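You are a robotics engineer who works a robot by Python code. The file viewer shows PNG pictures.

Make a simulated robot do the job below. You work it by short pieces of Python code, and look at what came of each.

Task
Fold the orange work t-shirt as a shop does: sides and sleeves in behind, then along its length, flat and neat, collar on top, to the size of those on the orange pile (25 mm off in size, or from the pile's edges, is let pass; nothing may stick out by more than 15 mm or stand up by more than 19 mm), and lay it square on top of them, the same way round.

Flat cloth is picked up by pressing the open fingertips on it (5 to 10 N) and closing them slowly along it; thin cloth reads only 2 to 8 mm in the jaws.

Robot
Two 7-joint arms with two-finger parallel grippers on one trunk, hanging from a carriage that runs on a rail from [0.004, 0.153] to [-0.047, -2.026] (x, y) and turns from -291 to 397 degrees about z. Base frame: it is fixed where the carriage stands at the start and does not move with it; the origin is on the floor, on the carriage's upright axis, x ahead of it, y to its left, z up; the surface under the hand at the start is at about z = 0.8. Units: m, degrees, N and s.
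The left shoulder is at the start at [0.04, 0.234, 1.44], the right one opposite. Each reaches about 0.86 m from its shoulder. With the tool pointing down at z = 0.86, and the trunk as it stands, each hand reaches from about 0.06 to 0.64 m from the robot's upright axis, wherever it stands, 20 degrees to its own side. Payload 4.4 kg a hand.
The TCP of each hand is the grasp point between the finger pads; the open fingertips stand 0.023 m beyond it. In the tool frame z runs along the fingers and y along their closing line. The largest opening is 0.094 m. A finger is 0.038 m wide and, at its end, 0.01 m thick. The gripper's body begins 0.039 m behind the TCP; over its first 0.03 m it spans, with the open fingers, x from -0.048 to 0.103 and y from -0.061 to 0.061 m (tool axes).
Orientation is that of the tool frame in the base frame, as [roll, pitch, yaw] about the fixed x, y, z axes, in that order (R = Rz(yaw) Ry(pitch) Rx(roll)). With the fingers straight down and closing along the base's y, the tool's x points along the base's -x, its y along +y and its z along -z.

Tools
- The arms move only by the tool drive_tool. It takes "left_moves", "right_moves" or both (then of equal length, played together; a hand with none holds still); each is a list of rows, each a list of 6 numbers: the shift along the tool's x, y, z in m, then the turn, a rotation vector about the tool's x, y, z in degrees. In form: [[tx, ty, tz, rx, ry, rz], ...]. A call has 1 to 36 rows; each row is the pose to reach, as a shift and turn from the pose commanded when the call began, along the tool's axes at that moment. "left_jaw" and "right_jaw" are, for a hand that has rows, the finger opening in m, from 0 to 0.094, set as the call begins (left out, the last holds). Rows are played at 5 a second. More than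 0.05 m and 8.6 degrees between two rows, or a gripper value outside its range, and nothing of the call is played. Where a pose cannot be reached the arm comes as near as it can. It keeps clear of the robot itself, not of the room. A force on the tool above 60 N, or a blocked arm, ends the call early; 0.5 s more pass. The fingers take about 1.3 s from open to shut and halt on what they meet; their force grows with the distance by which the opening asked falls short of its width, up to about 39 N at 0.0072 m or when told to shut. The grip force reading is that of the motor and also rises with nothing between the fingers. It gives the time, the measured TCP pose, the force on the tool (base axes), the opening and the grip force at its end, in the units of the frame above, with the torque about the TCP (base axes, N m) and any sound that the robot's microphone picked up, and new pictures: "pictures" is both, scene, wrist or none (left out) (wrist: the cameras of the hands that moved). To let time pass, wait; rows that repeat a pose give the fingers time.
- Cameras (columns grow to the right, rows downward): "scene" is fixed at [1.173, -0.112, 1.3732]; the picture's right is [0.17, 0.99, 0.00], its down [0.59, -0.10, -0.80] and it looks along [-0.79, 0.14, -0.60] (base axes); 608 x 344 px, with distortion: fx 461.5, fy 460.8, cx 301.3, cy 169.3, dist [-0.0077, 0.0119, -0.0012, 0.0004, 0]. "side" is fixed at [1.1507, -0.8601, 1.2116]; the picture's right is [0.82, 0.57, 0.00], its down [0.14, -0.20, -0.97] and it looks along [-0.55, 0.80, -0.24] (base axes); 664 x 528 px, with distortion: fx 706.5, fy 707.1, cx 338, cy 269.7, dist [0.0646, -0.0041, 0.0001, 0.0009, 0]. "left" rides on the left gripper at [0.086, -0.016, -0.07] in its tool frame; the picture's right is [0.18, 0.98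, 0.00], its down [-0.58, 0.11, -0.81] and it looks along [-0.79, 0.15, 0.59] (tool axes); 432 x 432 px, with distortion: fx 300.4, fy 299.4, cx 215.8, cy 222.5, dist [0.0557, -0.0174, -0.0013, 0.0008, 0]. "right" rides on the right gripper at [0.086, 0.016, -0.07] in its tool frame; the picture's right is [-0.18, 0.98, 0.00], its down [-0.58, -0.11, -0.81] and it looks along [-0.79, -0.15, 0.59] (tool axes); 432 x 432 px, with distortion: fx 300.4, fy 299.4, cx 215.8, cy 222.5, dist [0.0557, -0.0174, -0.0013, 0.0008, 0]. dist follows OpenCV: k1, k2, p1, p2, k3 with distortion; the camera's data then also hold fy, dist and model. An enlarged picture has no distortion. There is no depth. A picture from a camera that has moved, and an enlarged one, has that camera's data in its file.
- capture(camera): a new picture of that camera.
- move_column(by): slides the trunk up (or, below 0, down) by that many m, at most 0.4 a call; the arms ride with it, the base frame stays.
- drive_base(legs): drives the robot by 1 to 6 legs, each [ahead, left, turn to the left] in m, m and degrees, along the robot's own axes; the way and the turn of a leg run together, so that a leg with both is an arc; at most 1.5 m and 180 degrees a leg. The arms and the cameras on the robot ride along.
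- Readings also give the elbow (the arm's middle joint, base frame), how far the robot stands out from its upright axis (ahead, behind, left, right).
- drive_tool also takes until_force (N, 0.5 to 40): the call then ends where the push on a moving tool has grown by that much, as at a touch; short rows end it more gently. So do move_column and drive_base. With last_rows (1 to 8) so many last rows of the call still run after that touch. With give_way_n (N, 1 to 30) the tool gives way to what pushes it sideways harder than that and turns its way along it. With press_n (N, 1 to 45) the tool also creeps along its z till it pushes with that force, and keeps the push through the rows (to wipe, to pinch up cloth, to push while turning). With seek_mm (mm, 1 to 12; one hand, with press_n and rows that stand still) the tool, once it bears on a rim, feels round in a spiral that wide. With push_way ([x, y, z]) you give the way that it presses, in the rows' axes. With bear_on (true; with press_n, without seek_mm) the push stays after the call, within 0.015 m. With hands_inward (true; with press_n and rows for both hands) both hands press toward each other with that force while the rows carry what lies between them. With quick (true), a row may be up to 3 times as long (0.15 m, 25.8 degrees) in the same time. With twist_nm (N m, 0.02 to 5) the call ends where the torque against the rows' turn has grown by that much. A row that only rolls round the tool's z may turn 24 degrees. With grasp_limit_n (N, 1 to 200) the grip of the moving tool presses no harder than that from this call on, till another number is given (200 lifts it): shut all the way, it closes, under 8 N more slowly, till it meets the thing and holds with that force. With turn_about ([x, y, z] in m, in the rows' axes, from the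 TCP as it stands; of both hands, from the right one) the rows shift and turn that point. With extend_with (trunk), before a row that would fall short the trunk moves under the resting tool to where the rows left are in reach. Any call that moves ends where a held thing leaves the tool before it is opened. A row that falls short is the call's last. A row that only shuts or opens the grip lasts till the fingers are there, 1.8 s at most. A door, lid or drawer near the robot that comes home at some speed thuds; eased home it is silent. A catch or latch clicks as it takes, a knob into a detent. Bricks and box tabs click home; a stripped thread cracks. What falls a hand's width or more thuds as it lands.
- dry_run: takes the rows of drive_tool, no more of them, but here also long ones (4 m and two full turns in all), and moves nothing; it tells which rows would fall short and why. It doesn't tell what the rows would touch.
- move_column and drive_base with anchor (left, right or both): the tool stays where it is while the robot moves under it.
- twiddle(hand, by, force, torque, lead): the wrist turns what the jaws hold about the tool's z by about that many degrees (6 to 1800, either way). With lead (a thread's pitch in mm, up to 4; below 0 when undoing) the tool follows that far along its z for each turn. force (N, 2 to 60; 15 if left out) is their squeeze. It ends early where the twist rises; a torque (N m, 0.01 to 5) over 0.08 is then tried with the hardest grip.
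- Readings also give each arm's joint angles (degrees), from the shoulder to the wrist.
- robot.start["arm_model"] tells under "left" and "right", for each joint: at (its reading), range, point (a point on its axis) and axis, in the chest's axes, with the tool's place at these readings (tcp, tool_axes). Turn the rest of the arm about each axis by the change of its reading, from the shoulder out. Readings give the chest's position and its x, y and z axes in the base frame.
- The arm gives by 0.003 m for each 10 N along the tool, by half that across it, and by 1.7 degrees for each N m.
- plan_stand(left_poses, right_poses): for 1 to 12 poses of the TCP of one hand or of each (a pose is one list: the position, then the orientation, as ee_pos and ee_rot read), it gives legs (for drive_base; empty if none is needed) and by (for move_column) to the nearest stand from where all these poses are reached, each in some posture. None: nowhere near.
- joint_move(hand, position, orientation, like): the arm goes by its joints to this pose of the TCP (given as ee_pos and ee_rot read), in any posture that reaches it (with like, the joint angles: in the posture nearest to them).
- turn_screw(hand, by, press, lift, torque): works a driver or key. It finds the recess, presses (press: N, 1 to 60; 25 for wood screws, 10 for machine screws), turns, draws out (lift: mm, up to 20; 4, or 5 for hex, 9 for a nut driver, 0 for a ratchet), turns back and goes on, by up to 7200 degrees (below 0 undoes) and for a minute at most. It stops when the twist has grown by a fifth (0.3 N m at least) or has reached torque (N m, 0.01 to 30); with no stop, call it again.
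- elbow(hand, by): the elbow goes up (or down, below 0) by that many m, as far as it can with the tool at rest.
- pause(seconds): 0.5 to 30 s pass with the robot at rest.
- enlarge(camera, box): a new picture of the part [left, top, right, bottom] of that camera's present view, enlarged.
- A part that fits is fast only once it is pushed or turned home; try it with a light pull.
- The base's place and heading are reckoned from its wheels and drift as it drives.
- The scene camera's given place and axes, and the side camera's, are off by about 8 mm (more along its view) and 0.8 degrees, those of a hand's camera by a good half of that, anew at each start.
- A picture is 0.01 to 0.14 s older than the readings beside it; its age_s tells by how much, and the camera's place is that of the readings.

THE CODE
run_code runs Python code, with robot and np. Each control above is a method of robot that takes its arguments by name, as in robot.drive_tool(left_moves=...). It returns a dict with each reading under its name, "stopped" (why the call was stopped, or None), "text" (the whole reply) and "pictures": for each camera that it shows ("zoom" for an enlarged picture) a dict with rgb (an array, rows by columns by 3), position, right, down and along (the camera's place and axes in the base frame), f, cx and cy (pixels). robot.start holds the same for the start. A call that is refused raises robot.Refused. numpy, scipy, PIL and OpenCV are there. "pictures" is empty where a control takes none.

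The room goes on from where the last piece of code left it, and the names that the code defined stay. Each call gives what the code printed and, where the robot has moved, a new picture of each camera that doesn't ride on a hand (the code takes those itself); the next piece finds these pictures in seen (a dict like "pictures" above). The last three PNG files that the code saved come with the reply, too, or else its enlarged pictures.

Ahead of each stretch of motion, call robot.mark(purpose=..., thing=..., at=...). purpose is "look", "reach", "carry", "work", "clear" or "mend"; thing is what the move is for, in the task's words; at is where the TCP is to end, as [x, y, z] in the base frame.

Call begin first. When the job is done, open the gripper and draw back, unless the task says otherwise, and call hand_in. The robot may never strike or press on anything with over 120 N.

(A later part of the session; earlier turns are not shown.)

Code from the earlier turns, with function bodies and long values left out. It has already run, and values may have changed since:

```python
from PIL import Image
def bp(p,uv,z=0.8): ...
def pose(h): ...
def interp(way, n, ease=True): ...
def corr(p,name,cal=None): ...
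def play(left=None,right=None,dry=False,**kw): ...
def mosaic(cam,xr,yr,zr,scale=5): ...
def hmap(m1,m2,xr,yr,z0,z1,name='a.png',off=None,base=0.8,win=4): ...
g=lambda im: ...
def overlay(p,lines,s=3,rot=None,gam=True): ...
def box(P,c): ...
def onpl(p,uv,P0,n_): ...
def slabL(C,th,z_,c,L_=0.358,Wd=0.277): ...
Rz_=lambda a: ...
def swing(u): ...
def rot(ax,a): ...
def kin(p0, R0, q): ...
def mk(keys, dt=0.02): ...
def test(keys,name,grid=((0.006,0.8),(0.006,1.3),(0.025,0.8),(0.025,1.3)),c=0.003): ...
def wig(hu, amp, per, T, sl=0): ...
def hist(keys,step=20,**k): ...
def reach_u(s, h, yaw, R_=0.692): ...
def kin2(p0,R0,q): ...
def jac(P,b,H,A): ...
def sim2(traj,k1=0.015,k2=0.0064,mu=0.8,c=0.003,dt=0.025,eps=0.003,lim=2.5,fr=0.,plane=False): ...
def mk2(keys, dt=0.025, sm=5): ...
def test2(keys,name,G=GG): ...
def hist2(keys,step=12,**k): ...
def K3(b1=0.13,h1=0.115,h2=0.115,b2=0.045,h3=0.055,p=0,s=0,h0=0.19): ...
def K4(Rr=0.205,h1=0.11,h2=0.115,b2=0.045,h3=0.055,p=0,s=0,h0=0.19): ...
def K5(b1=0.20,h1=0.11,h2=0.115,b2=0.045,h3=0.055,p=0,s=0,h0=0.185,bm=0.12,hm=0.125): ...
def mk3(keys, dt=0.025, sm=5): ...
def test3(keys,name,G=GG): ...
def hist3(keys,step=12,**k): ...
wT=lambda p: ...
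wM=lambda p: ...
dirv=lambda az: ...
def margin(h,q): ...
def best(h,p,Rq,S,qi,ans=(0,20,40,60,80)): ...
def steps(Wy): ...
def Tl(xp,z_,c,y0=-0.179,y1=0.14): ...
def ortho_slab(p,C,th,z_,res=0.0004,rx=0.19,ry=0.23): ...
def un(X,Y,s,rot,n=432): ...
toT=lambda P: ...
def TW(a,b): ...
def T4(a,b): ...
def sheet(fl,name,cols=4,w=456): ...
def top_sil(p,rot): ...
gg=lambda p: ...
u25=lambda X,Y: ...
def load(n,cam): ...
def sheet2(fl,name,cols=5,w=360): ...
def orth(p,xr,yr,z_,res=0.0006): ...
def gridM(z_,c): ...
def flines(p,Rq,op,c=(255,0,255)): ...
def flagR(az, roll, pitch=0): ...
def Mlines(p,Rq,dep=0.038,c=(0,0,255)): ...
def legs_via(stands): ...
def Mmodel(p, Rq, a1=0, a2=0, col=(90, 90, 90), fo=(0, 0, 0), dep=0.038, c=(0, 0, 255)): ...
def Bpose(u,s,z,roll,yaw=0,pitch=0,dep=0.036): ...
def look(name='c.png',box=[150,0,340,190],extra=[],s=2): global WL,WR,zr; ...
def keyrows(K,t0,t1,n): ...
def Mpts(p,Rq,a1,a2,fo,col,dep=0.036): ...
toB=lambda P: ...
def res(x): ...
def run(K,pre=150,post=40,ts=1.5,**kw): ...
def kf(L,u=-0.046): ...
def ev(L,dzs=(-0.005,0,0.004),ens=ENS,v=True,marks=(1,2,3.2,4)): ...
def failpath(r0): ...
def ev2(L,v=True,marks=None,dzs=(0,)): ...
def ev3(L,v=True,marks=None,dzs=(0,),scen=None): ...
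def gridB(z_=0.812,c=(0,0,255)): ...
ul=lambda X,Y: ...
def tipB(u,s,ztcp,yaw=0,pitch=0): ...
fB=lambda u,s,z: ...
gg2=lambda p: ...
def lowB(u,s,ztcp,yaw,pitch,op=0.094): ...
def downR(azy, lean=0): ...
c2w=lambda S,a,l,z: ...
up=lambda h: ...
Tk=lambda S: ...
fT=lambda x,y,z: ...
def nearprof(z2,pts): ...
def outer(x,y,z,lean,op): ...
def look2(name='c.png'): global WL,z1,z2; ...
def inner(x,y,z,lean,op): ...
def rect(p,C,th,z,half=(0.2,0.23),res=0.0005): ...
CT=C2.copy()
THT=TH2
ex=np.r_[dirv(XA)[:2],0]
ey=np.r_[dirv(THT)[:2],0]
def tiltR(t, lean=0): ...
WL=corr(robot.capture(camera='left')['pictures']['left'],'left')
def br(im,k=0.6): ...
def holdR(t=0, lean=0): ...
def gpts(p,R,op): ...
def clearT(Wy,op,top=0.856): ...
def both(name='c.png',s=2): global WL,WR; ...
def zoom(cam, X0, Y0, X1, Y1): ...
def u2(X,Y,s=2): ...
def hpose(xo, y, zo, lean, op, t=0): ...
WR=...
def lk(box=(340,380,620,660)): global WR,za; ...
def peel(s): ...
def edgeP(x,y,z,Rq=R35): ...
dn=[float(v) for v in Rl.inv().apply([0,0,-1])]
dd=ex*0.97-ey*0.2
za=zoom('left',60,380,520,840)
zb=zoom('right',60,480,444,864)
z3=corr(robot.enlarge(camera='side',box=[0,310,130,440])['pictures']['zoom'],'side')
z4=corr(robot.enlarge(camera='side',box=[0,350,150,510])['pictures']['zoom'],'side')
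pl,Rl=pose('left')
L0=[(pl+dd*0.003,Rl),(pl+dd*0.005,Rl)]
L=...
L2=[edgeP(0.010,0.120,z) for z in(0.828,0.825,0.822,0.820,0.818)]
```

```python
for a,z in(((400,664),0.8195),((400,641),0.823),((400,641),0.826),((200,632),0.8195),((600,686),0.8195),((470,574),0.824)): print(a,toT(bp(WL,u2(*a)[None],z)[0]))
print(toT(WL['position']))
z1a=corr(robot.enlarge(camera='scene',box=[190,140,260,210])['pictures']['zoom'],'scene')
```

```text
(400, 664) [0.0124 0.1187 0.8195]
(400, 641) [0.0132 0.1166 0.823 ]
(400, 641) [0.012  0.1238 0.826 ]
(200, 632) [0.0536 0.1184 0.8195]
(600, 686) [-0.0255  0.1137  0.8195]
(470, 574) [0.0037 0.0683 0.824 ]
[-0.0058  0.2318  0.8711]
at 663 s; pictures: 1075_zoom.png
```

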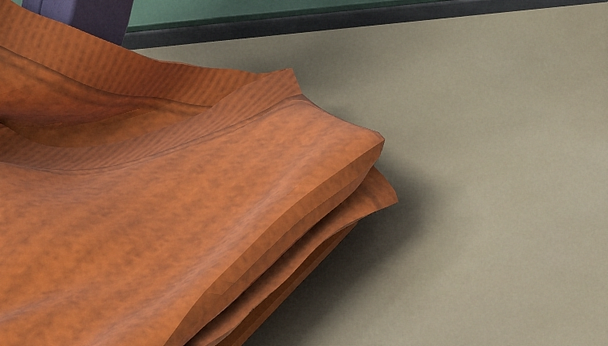

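```python
L2=[edgeP(0.012,y,z) for y,z in((0.114,0.830),(0.108,0.827),(0.107,0.824),(0.107,0.821),(0.107,0.8185))]
if play(L2,dry=True):
    r=play(L2,until_force=5)
    pl,Rl=pose('left');print(toT(pl+Rl.apply([0.019,0,0.023])))
    if r['stopped']:
        robot.mark(purpose='work',thing='draw in the far hem corner of the t-shirt',at=[float(x) for x in pl-ex*0.013])
        r=play([(pl-ex*s,Rl) for s in(0,0.004,0.009,0.013)],press_n=5,push_way=dn)
        pl,Rl=pose('left');print(toT(pl+Rl.apply([0.019,0,0.023])))
    both()
    z1b=corr(robot.enlarge(camera='scene',box=[190,140,260,210])['pictures']['zoom'],'scene')
    Image.fromarray(np.vstack([overlay(z1a,[],1.5),overlay(z1b,[],1.5)])).save('b.png')
```

```text
every row is in reach
stopped: stopped in row 5 (left hand): the force on the tool changed by as much as was asked; the commanded pose now lies on the row's line, as far along as the tool got t 665.1
left [0.3582, -0.2332, 0.8518] [179.8, 34.9, 143.5] F [0.0, 0.4, 2.5] open 0.0 grip 30.6 q [62.5, 68.9, -104.4, 109.2, 59.5, -21.9, 6.3] elb [0.06, -0.034, 1.175]
right [0.3953, -0.33, 0.9337] [179.7, 27.8, -36.7] F [1.1, -0.1, -1.5] open 0.0046 grip 38.8 q [58.7, -13.2, -71.9, 58.2, -103.2, 82.9, 111.4] elb [0.352, -0.684, 1.079]
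base [-0.0128, -0.6276, 10.5] chest [-0.0146, -0.6296, 1.2568]
[0.0122 0.1071 0.8221]
stopped: None t 666.3
left [0.3514, -0.2429, 0.8516] [179.9, 35.3, 143.6] F [2.9, 1.0, 6.1] open 0.0 grip 30.2 q [60.4, 69.2, -102.8, 111.0, 54.9, -22.5, 10.4] elb [0.056, -0.034, 1.171]
right [0.3955, -0.3299, 0.9338] [179.7, 27.8, -36.7] F [1.2, -0.3, -1.7] open 0.0046 grip 38.8 q [58.7, -13.2, -71.9, 58.2, -103.2, 82.9, 111.4] elb [0.352, -0.684, 1.079]
base [-0.0128, -0.6276, 10.5] chest [-0.0145, -0.6295, 1.2569]
[0.0004 0.1066 0.8218]
at 666 s; pictures: scene, side, c.png, b.png
```

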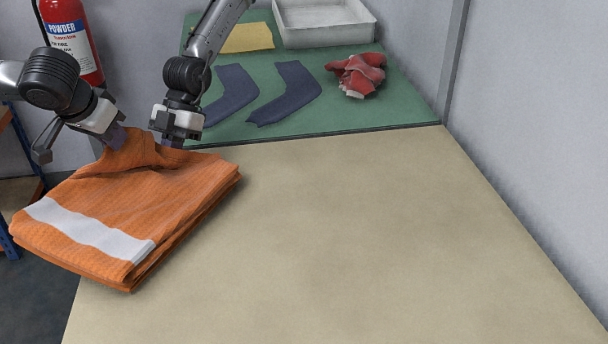

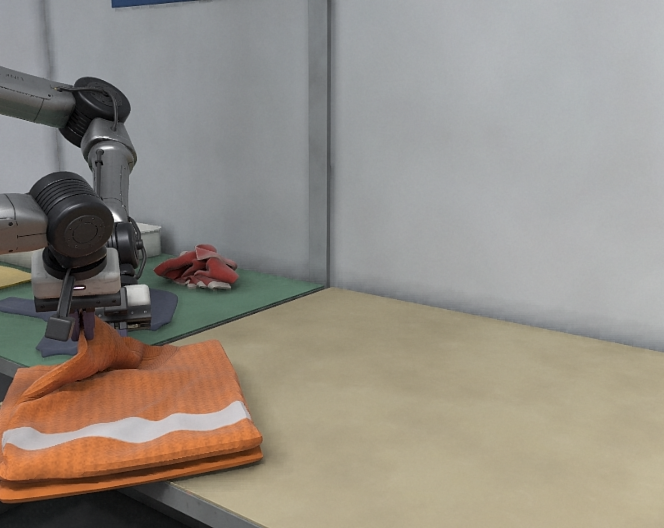

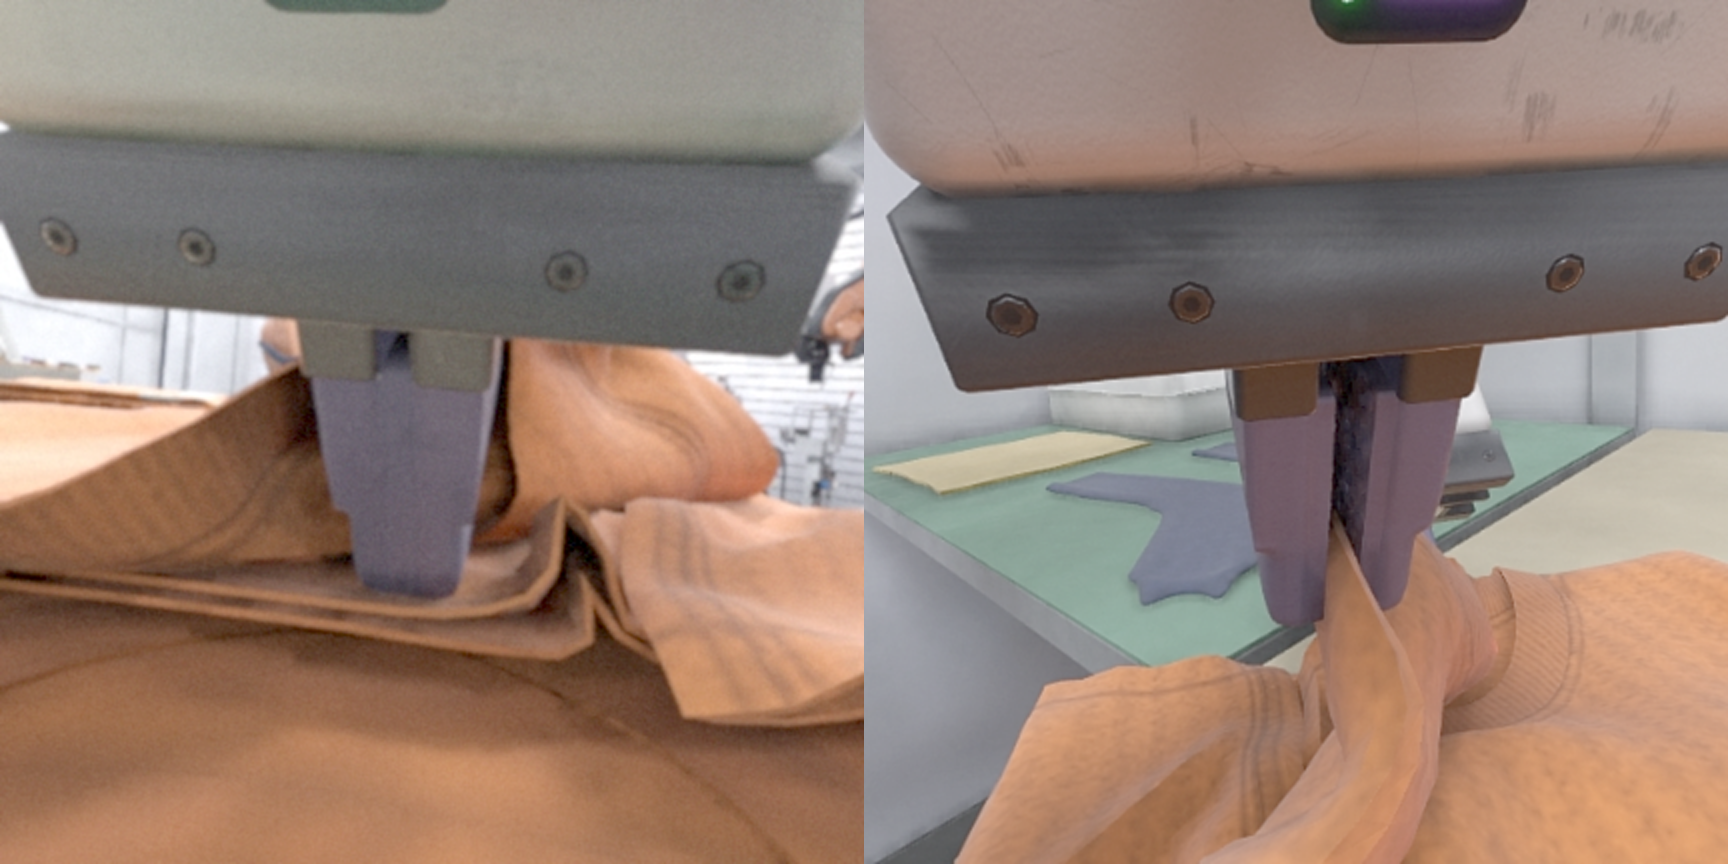

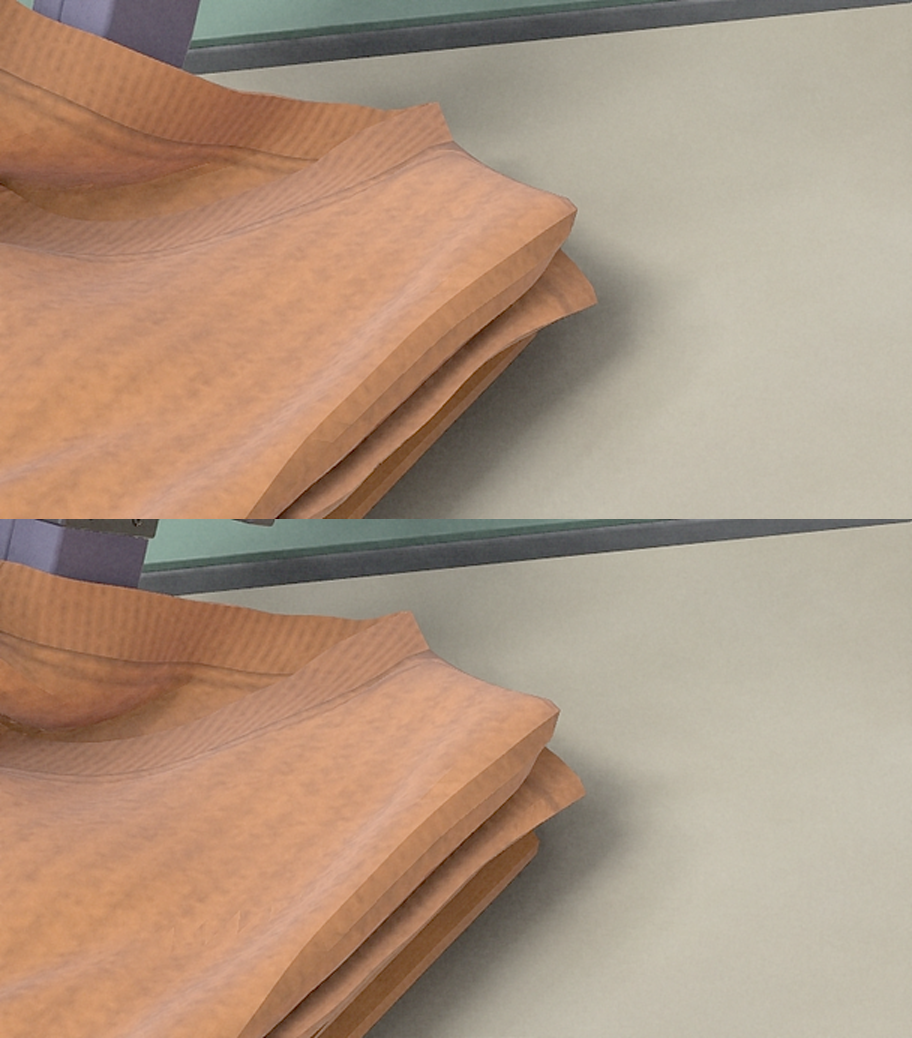

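```python
for nm,a,yy in(('ruck top',(562,495),0.108),('ruck in',(582,572),0.112),('flap top',(640,502),0.08),('flap corner',(685,717),0.135)): print(nm,toT(onpl(WL,u2(*a),np.r_[wT((0,yy)),0],ey)[0]))
for nm,z,a,zz in(('hem before',z1a,(597,302),0.817),('hem now',z1b,(584,795-519),0.821),('shoulder now',z1b,(559,710-519),0.84),('T corner',z1b,(539,843-519),0.808),('lower edge',z1b,(400,945-519),0.824)):
    print(nm,toT(bp(z,(np.array([a])+.5)/1.5-.5,zz)[0]))
```

```text
ruck top [-0.0252  0.108   0.8455]
ruck in [-0.0295  0.112   0.8335]
flap top [-0.0439  0.08    0.8424]
flap corner [-0.041   0.135   0.8229]
hem before [0.1584 0.1278 0.817 ]
hem now [0.1521 0.1319 0.821 ]
shoulder now [0.1406 0.1409 0.84  ]
T corner [0.1423 0.1224 0.808 ]
lower edge [0.1458 0.0546 0.824 ]
at 666 s; pictures: none, as the robot has not moved
```

```python
pl,Rl=pose('left')
r=play([(pl-ex*s,Rl) for s in(0.003,0.0065)],press_n=5,push_way=dn)
pl,Rl=pose('left');print(toT(pl+Rl.apply([0.019,0,0.023])))
L=interp([(pl,Rl),edgeP(-0.005,0.112,0.834),edgeP(-0.015,0.16,0.853),(fT(-0.075,0.25,0.88),tiltR(33))],8)
if play(L,dry=True):
    robot.mark(purpose='clear',thing='hem of the folded t-shirt',at=[float(x) for x in L[-1][0]])
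    r=play(L,left_jaw=0.094)
    both()
    z1c=corr(robot.enlarge(camera='scene',box=[190,140,260,210])['pictures']['zoom'],'scene')
    Image.fromarray(np.vstack([overlay(z1b,[],1.5),overlay(z1c,[],1.5)])).save('b.png')
```

```text
stopped: None t 667.1
left [0.3475, -0.2482, 0.8515] [179.9, 35.2, 143.6] F [2.0, 1.2, 4.6] open 0.0 grip 30.4 q [59.2, 69.2, -101.9, 112.1, 52.4, -23.2, 12.7] elb [0.055, -0.034, 1.169]
right [0.3958, -0.3297, 0.934] [179.7, 27.7, -36.7] F [1.3, -0.3, -1.7] open 0.0046 grip 39.2 q [58.7, -13.2, -71.9, 58.2, -103.2, 82.9, 111.4] elb [0.352, -0.684, 1.079]
base [-0.0128, -0.6276, 10.5] chest [-0.0142, -0.6294, 1.2569]
[-0.0062  0.1067  0.8218]
every row is in reach
stopped: None t 669.3
left [0.1883, -0.2192, 0.8795] [-179.9, 33.1, 143.9] F [2.5, 0.1, 0.9] open 0.094 grip 0.2 q [51.0, 91.3, -105.2, 129.8, 37.1, -18.2, 17.3] elb [-0.074, -0.021, 1.237]
right [0.3951, -0.3302, 0.9337] [179.7, 27.8, -36.7] F [1.2, 0.2, -1.8] open 0.0046 grip 39.0 q [58.7, -13.2, -71.9, 58.2, -103.2, 82.9, 111.4] elb [0.352, -0.685, 1.079]
base [-0.0128, -0.6276, 10.5] chest [-0.0148, -0.6298, 1.2569]
at 669 s; pictures: scene, side, c.png, b.png
```

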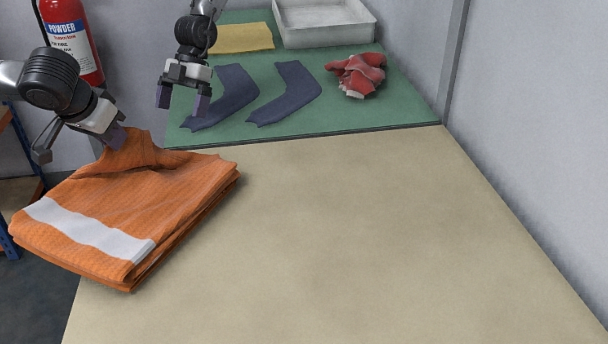

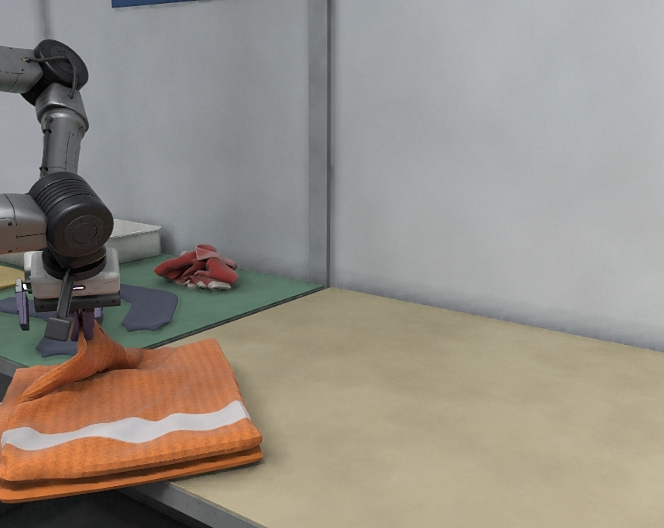

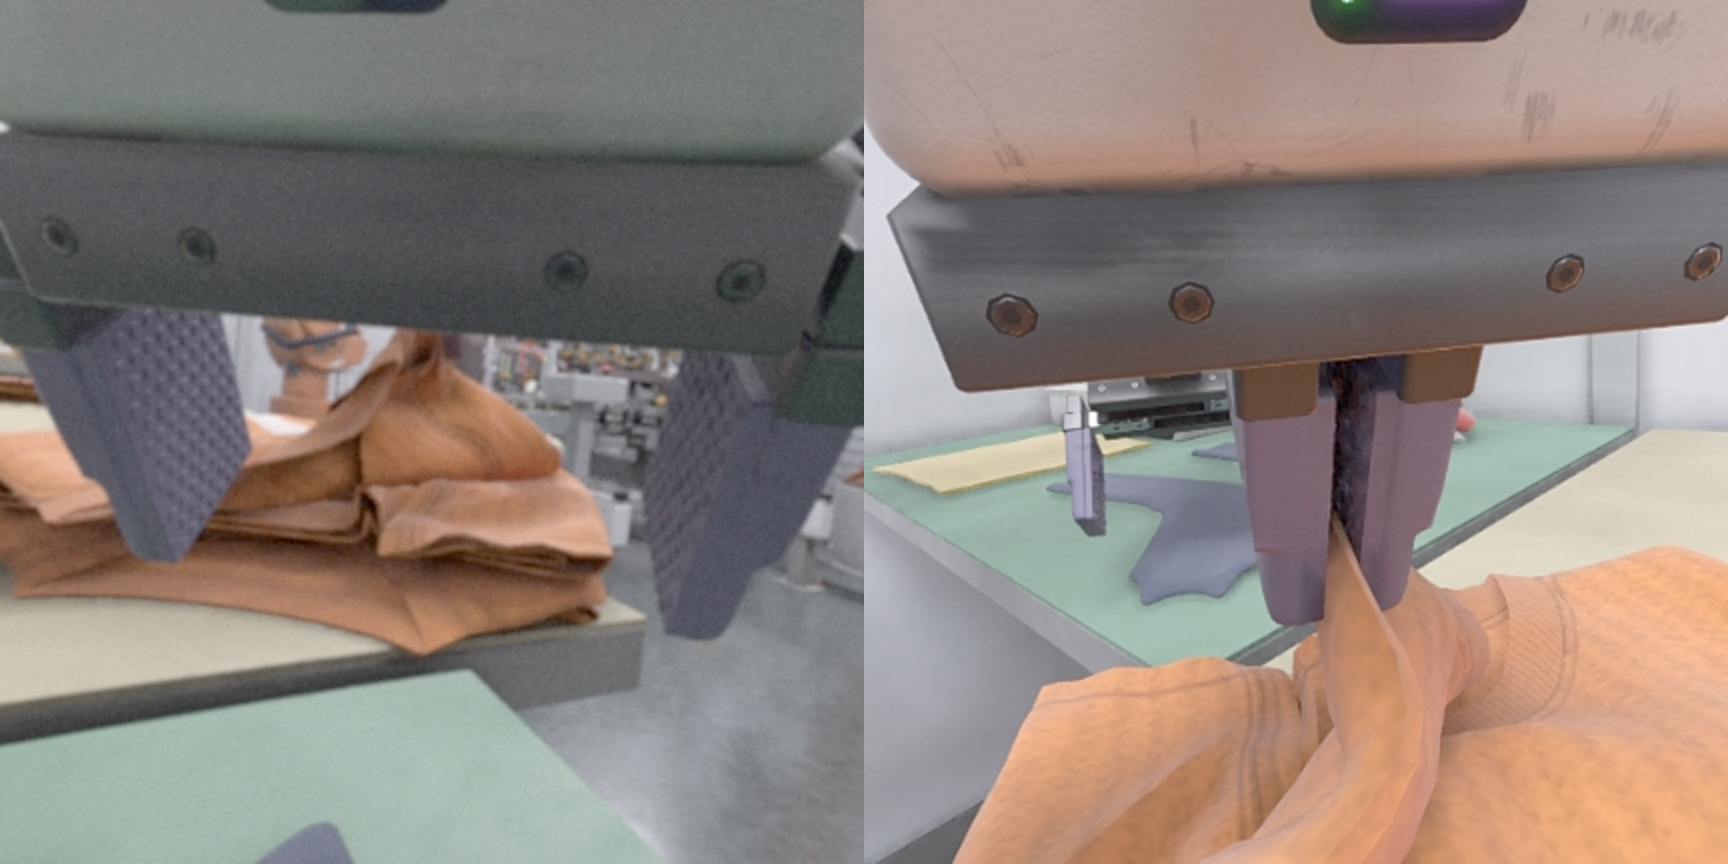

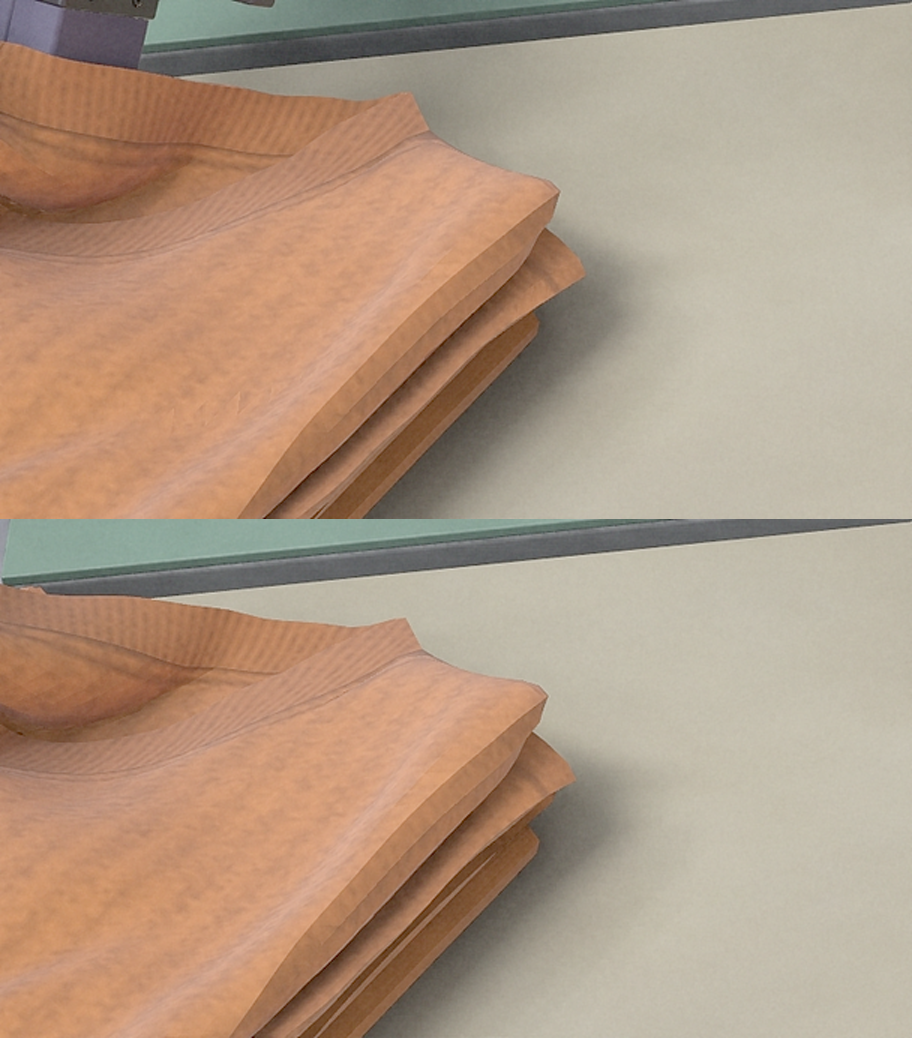

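```python
def unpeel(s):
    p,Rq=peel(s);k=np.sin(np.pi*min(1,(1-s)*1.0))
    return (p-ex*(0.002*(1-s)+0.006*k)+ey*(0.003*(1-s)+0.006*k)+[0,0,0.006*(1-s)],Rq)
Rg=[unpeel(s) for s in(0.93,0.83,0.71,0.58,0.45,0.33,0.22,0.13,0.06,0.015)]
print(steps([pose('right')]+Rg),toT(Rg[-1][0]+Rg[-1][1].apply([0,0,0.023])))
if play(None,Rg,dry=True):
    robot.mark(purpose='work',thing='lay the near shoulder of the t-shirt back',at=[float(x) for x in Rg[-1][0]])
    r=play(None,Rg)
    both()
    z1=corr(robot.enlarge(camera='scene',box=[0,110,270,305])['pictures']['zoom'],'scene');Image.fromarray(overlay(z1,[],2.2)).save('b.png')
```

```text
(np.float64(0.0225), np.float64(3.71)) [-0.1195  0.1148  0.837 ]
every row is in reach
stopped: None t 672.3
left [0.1889, -0.219, 0.8793] [-179.9, 33.1, 143.9] F [0.8, -0.1, 1.5] open 0.094 grip 0.2 q [51.0, 91.3, -105.1, 129.7, 37.4, -18.2, 17.0] elb [-0.074, -0.021, 1.237]
right [0.2733, -0.3316, 0.8603] [174.5, 0.6, -36.5] F [1.9, -0.1, -1.4] open 0.0046 grip 39.1 q [55.1, -20.8, -92.9, 66.0, -119.3, 89.3, 135.5] elb [0.31, -0.644, 1.062]
base [-0.0128, -0.6276, 10.5] chest [-0.0145, -0.6298, 1.2569]
at 672 s; pictures: scene, side, c.png, b.png
```

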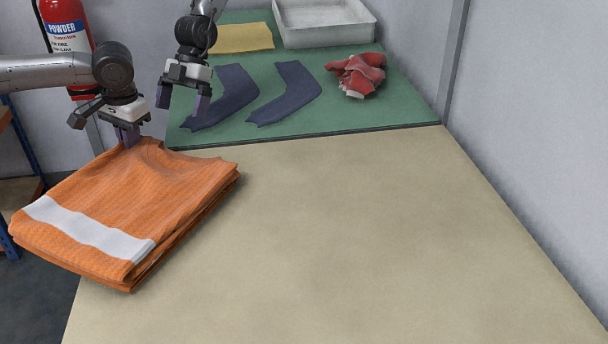

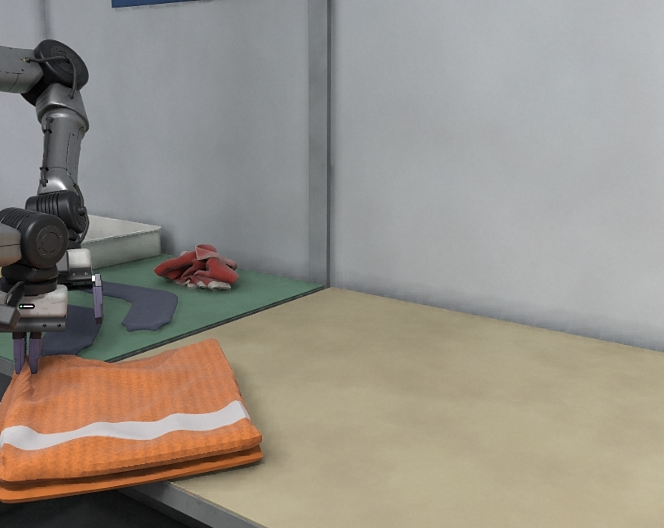

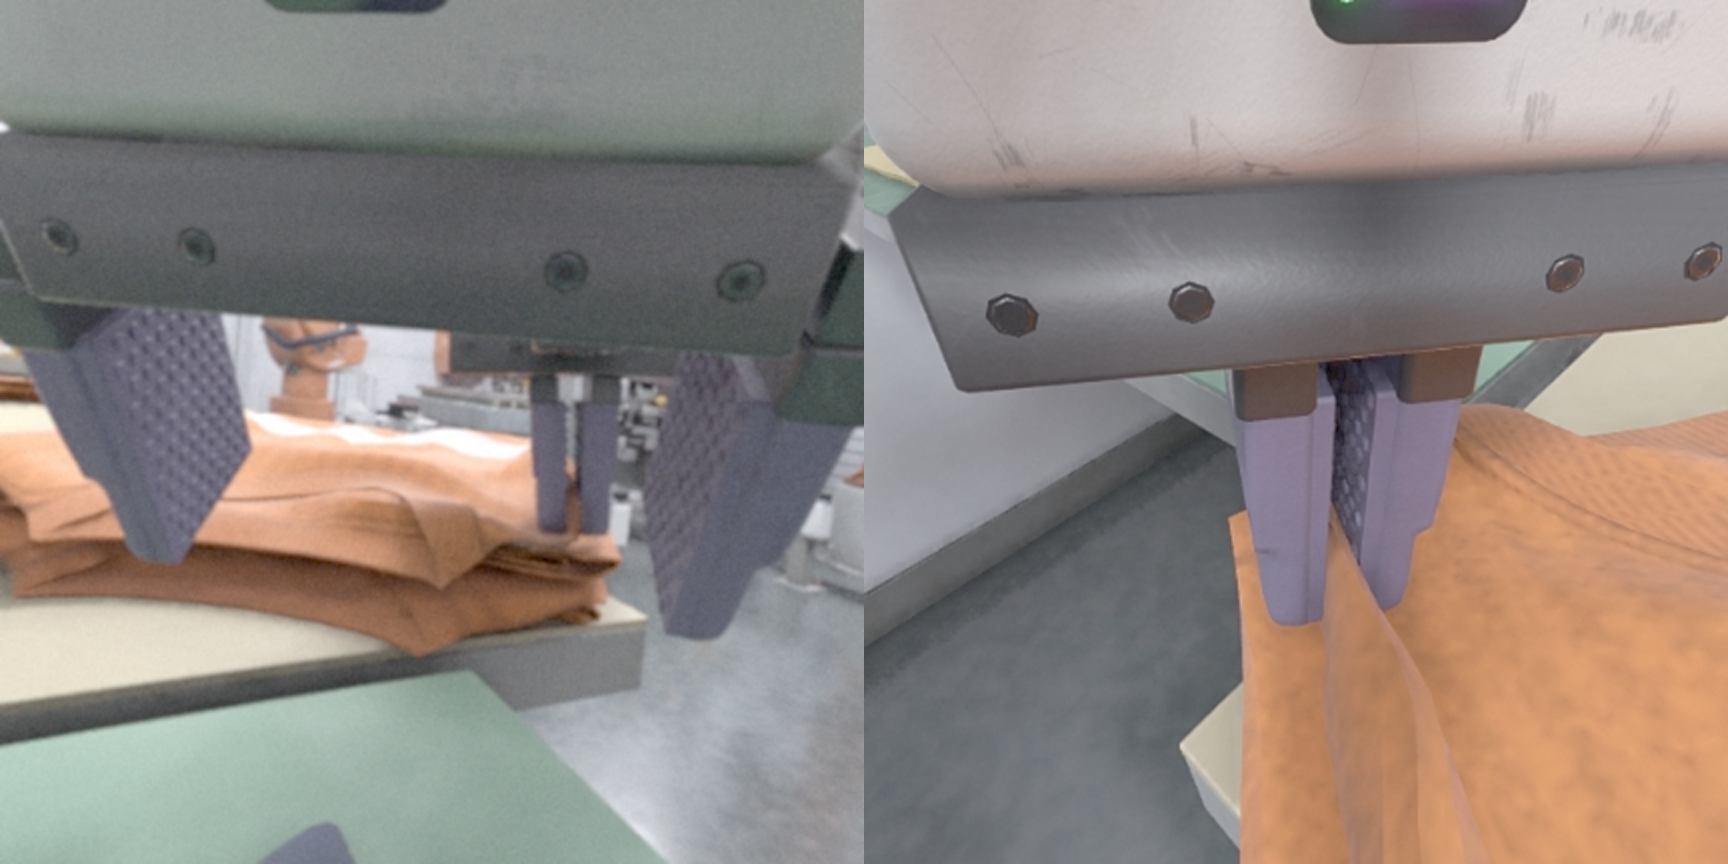

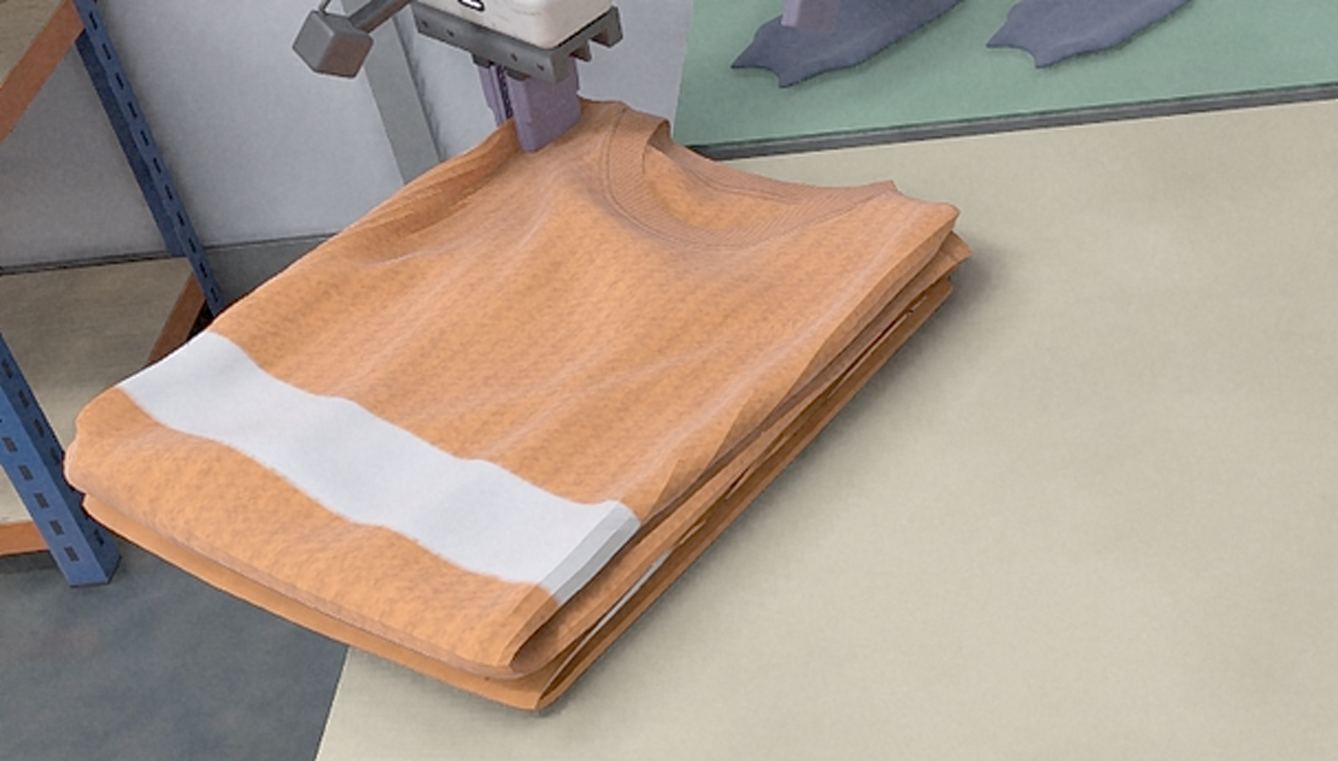

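```python
pr,Rr=pose('right')
Rg=[(pr-ex*0.006,Rr),(pr-ex*0.013+[0,0,0.002],Rr),(pr-ex*0.016+[0,0,0.012],Rr)]
Rg+=interp([Rg[-1],(fT(-0.15,0.085,0.92),holdR(8,0))],4)
if play(None,Rg,dry=True):
    robot.mark(purpose='clear',thing='folded orange t-shirt',at=[float(x) for x in Rg[-1][0]])
    r=play(None,Rg,right_jaw=0.04)
    both()
    xr=(0.20,0.68);yr=(-0.56,-0.08)
    m1=mosaic('scene',xr,yr,(0.79,0.87));m2=mosaic('side',xr,yr,(0.79,0.87))
    X,Y,Zs,conf=hmap(m1,m2,xr,yr,0.815,0.875,base=0.8187)
    Image.fromarray(g(m2['rgb'])[150:1050,:1400]).save('b.png')
```

```text
every row is in reach
stopped: None t 674.1
left [0.1888, -0.219, 0.8793] [-179.9, 33.1, 143.9] F [0.3, -0.4, 1.1] open 0.094 grip 0.1 q [51.0, 91.3, -105.1, 129.7, 37.4, -18.2, 17.0] elb [-0.074, -0.021, 1.237]
right [0.2773, -0.3757, 0.9202] [-179.6, 7.8, -36.0] F [0.2, 0.0, -0.4] open 0.0396 grip 0.0 q [57.4, -8.9, -87.2, 88.6, -118.0, 90.0, 141.5] elb [0.354, -0.71, 1.061]
base [-0.0128, -0.6276, 10.5] chest [-0.0146, -0.6298, 1.2569]
at 674 s; pictures: scene, side, c.png, a.png, b.png
```

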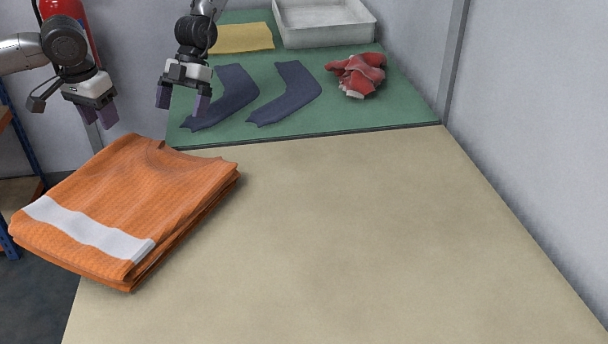

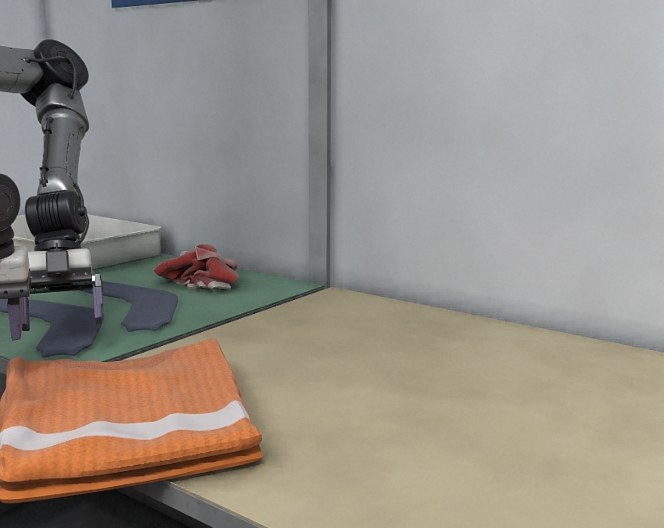

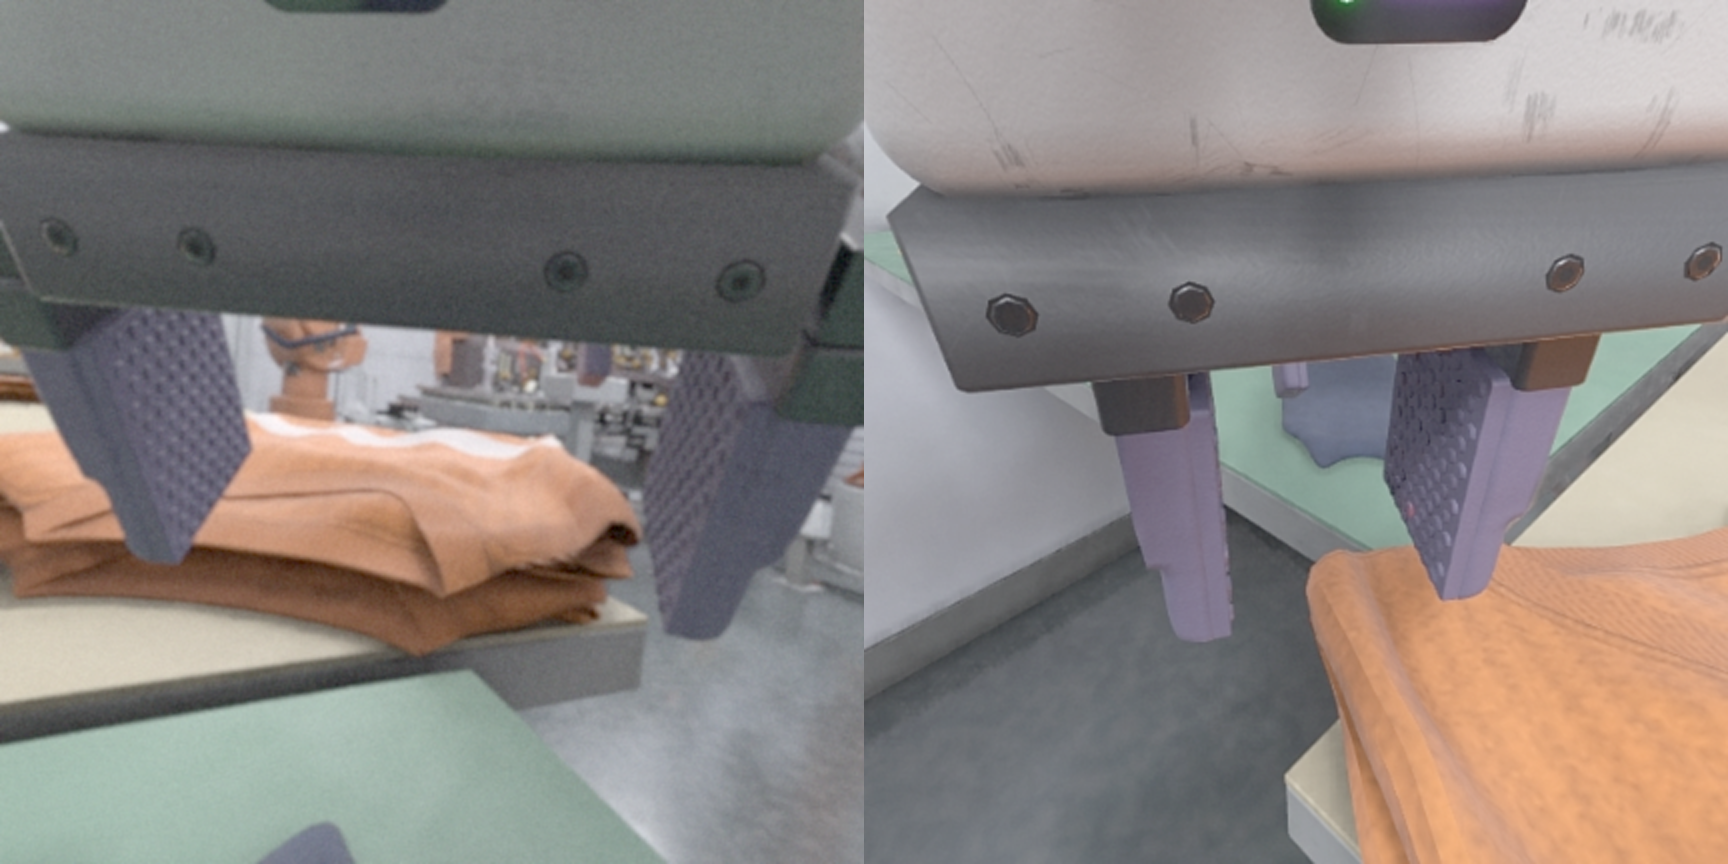

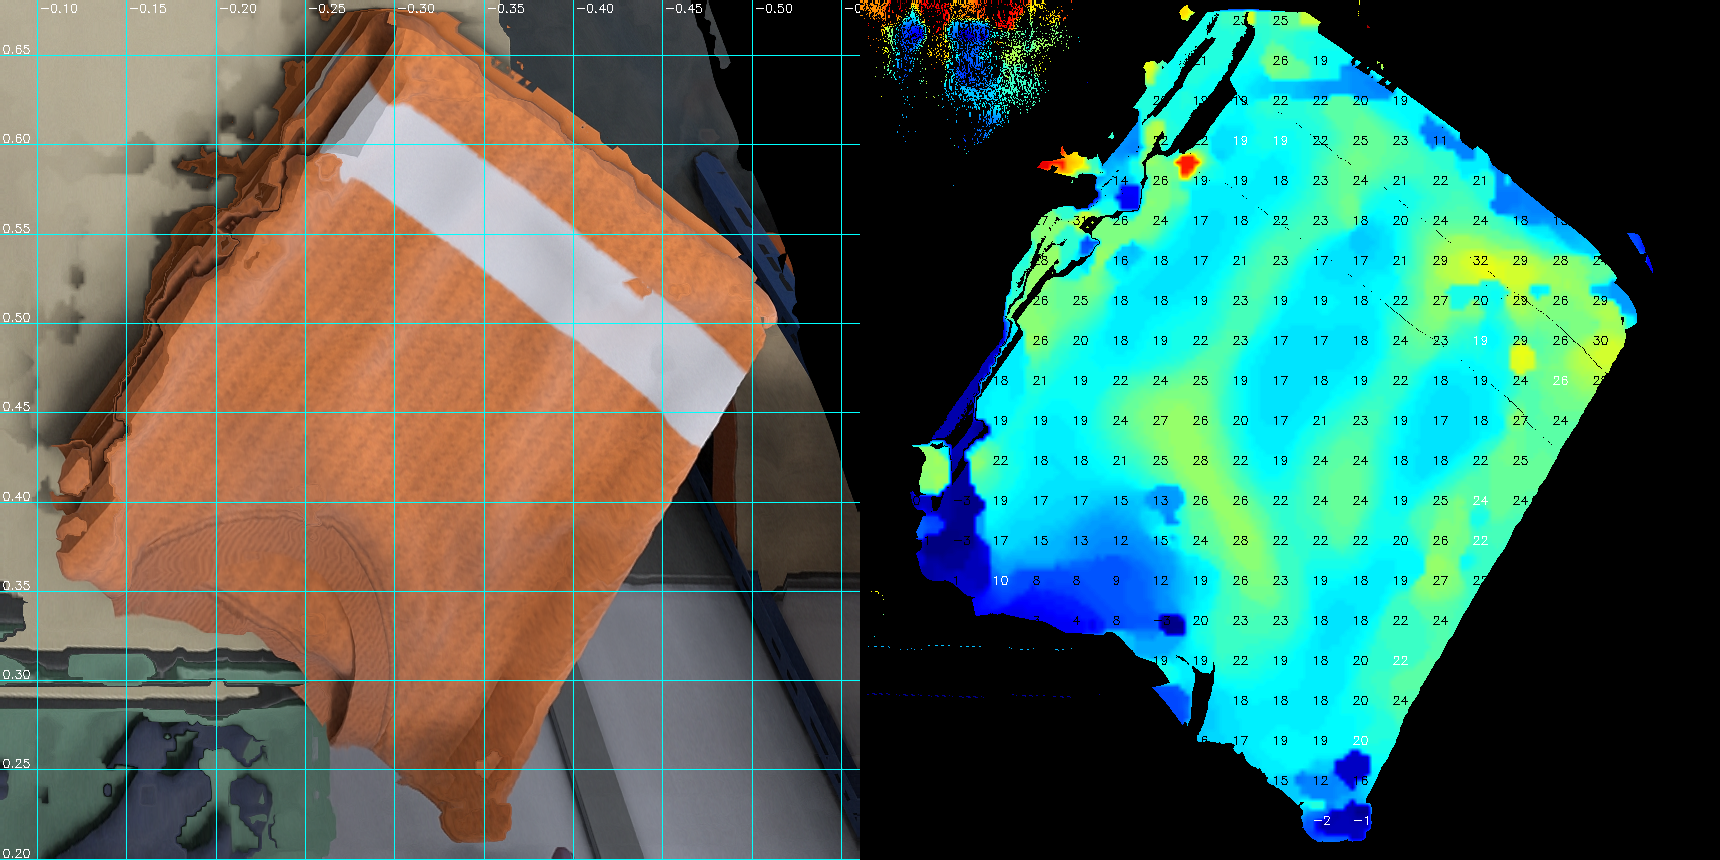

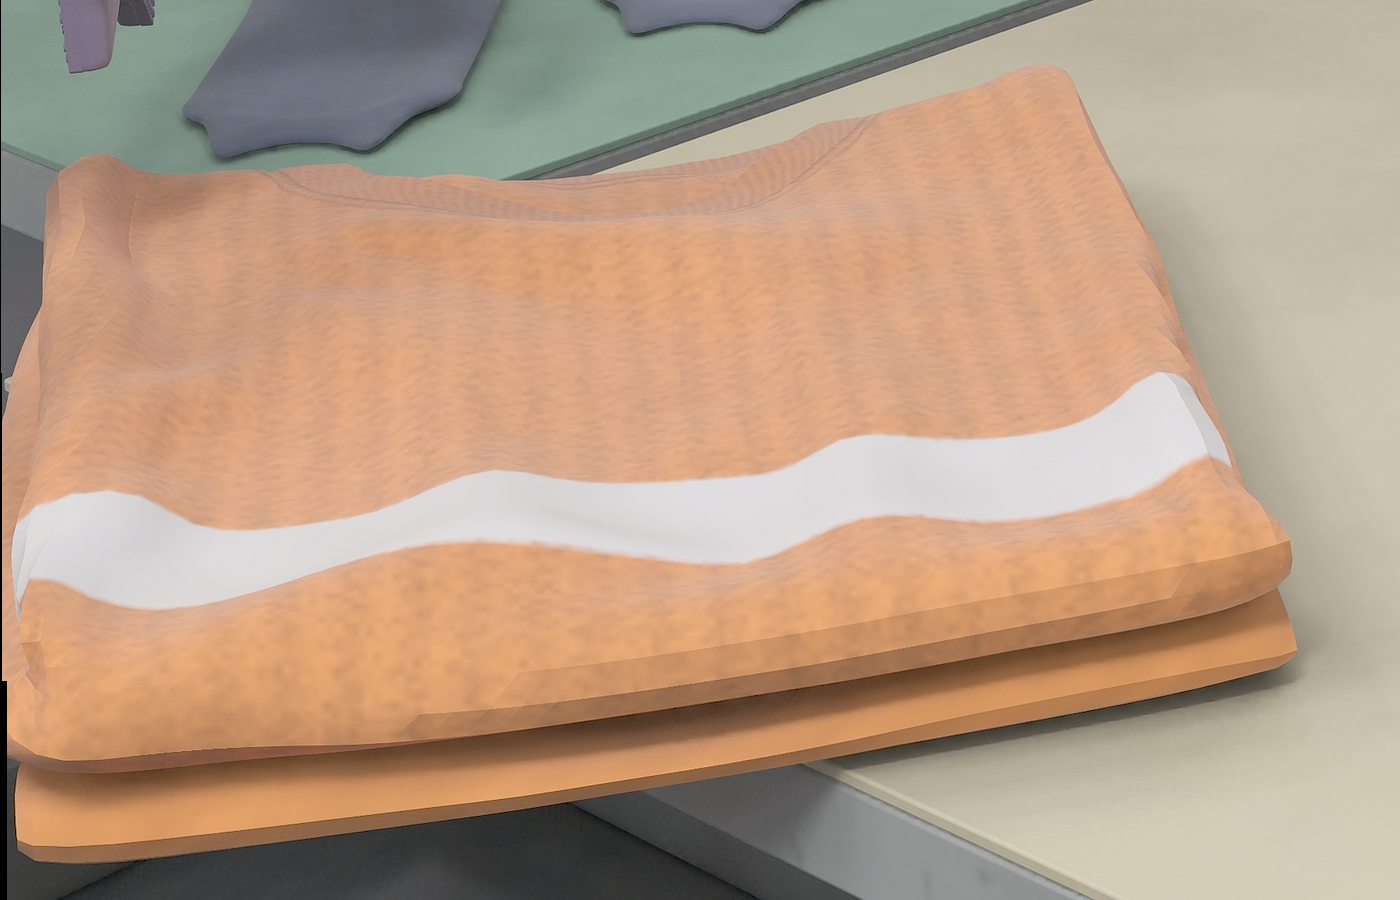

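```python
z4=corr(robot.enlarge(camera='side',box=[0,330,290,520])['pictures']['zoom'],'side')
def obox(x0,x1,y0,y1,z,c): return box([fT(x0,y0,z),fT(x1,y0,z),fT(x1,y1,z),fT(x0,y1,z)],c)
Image.fromarray(overlay(z4,obox(-0.145,0.148,-0.179,0.14,0.83,(0,0,255))+obox(-0.135,0.142,-0.179,0.13,0.808,(0,255,0)),2.4)).save('b.png')
za=zoom('left',480,420,680,620);zb=zoom('right',330,520,674,864)
Image.fromarray(np.hstack([br(overlay(za,[],2,2),0.75),overlay(zb,[],2,2)])).save('a.png')
Image.fromarray(np.hstack([rect(m1,CT,THT,0.826),rect(m1,CT,THT,0.84)])).save('c.png')
```

```text
at 674 s; pictures: b.png, a.png, c.png
```

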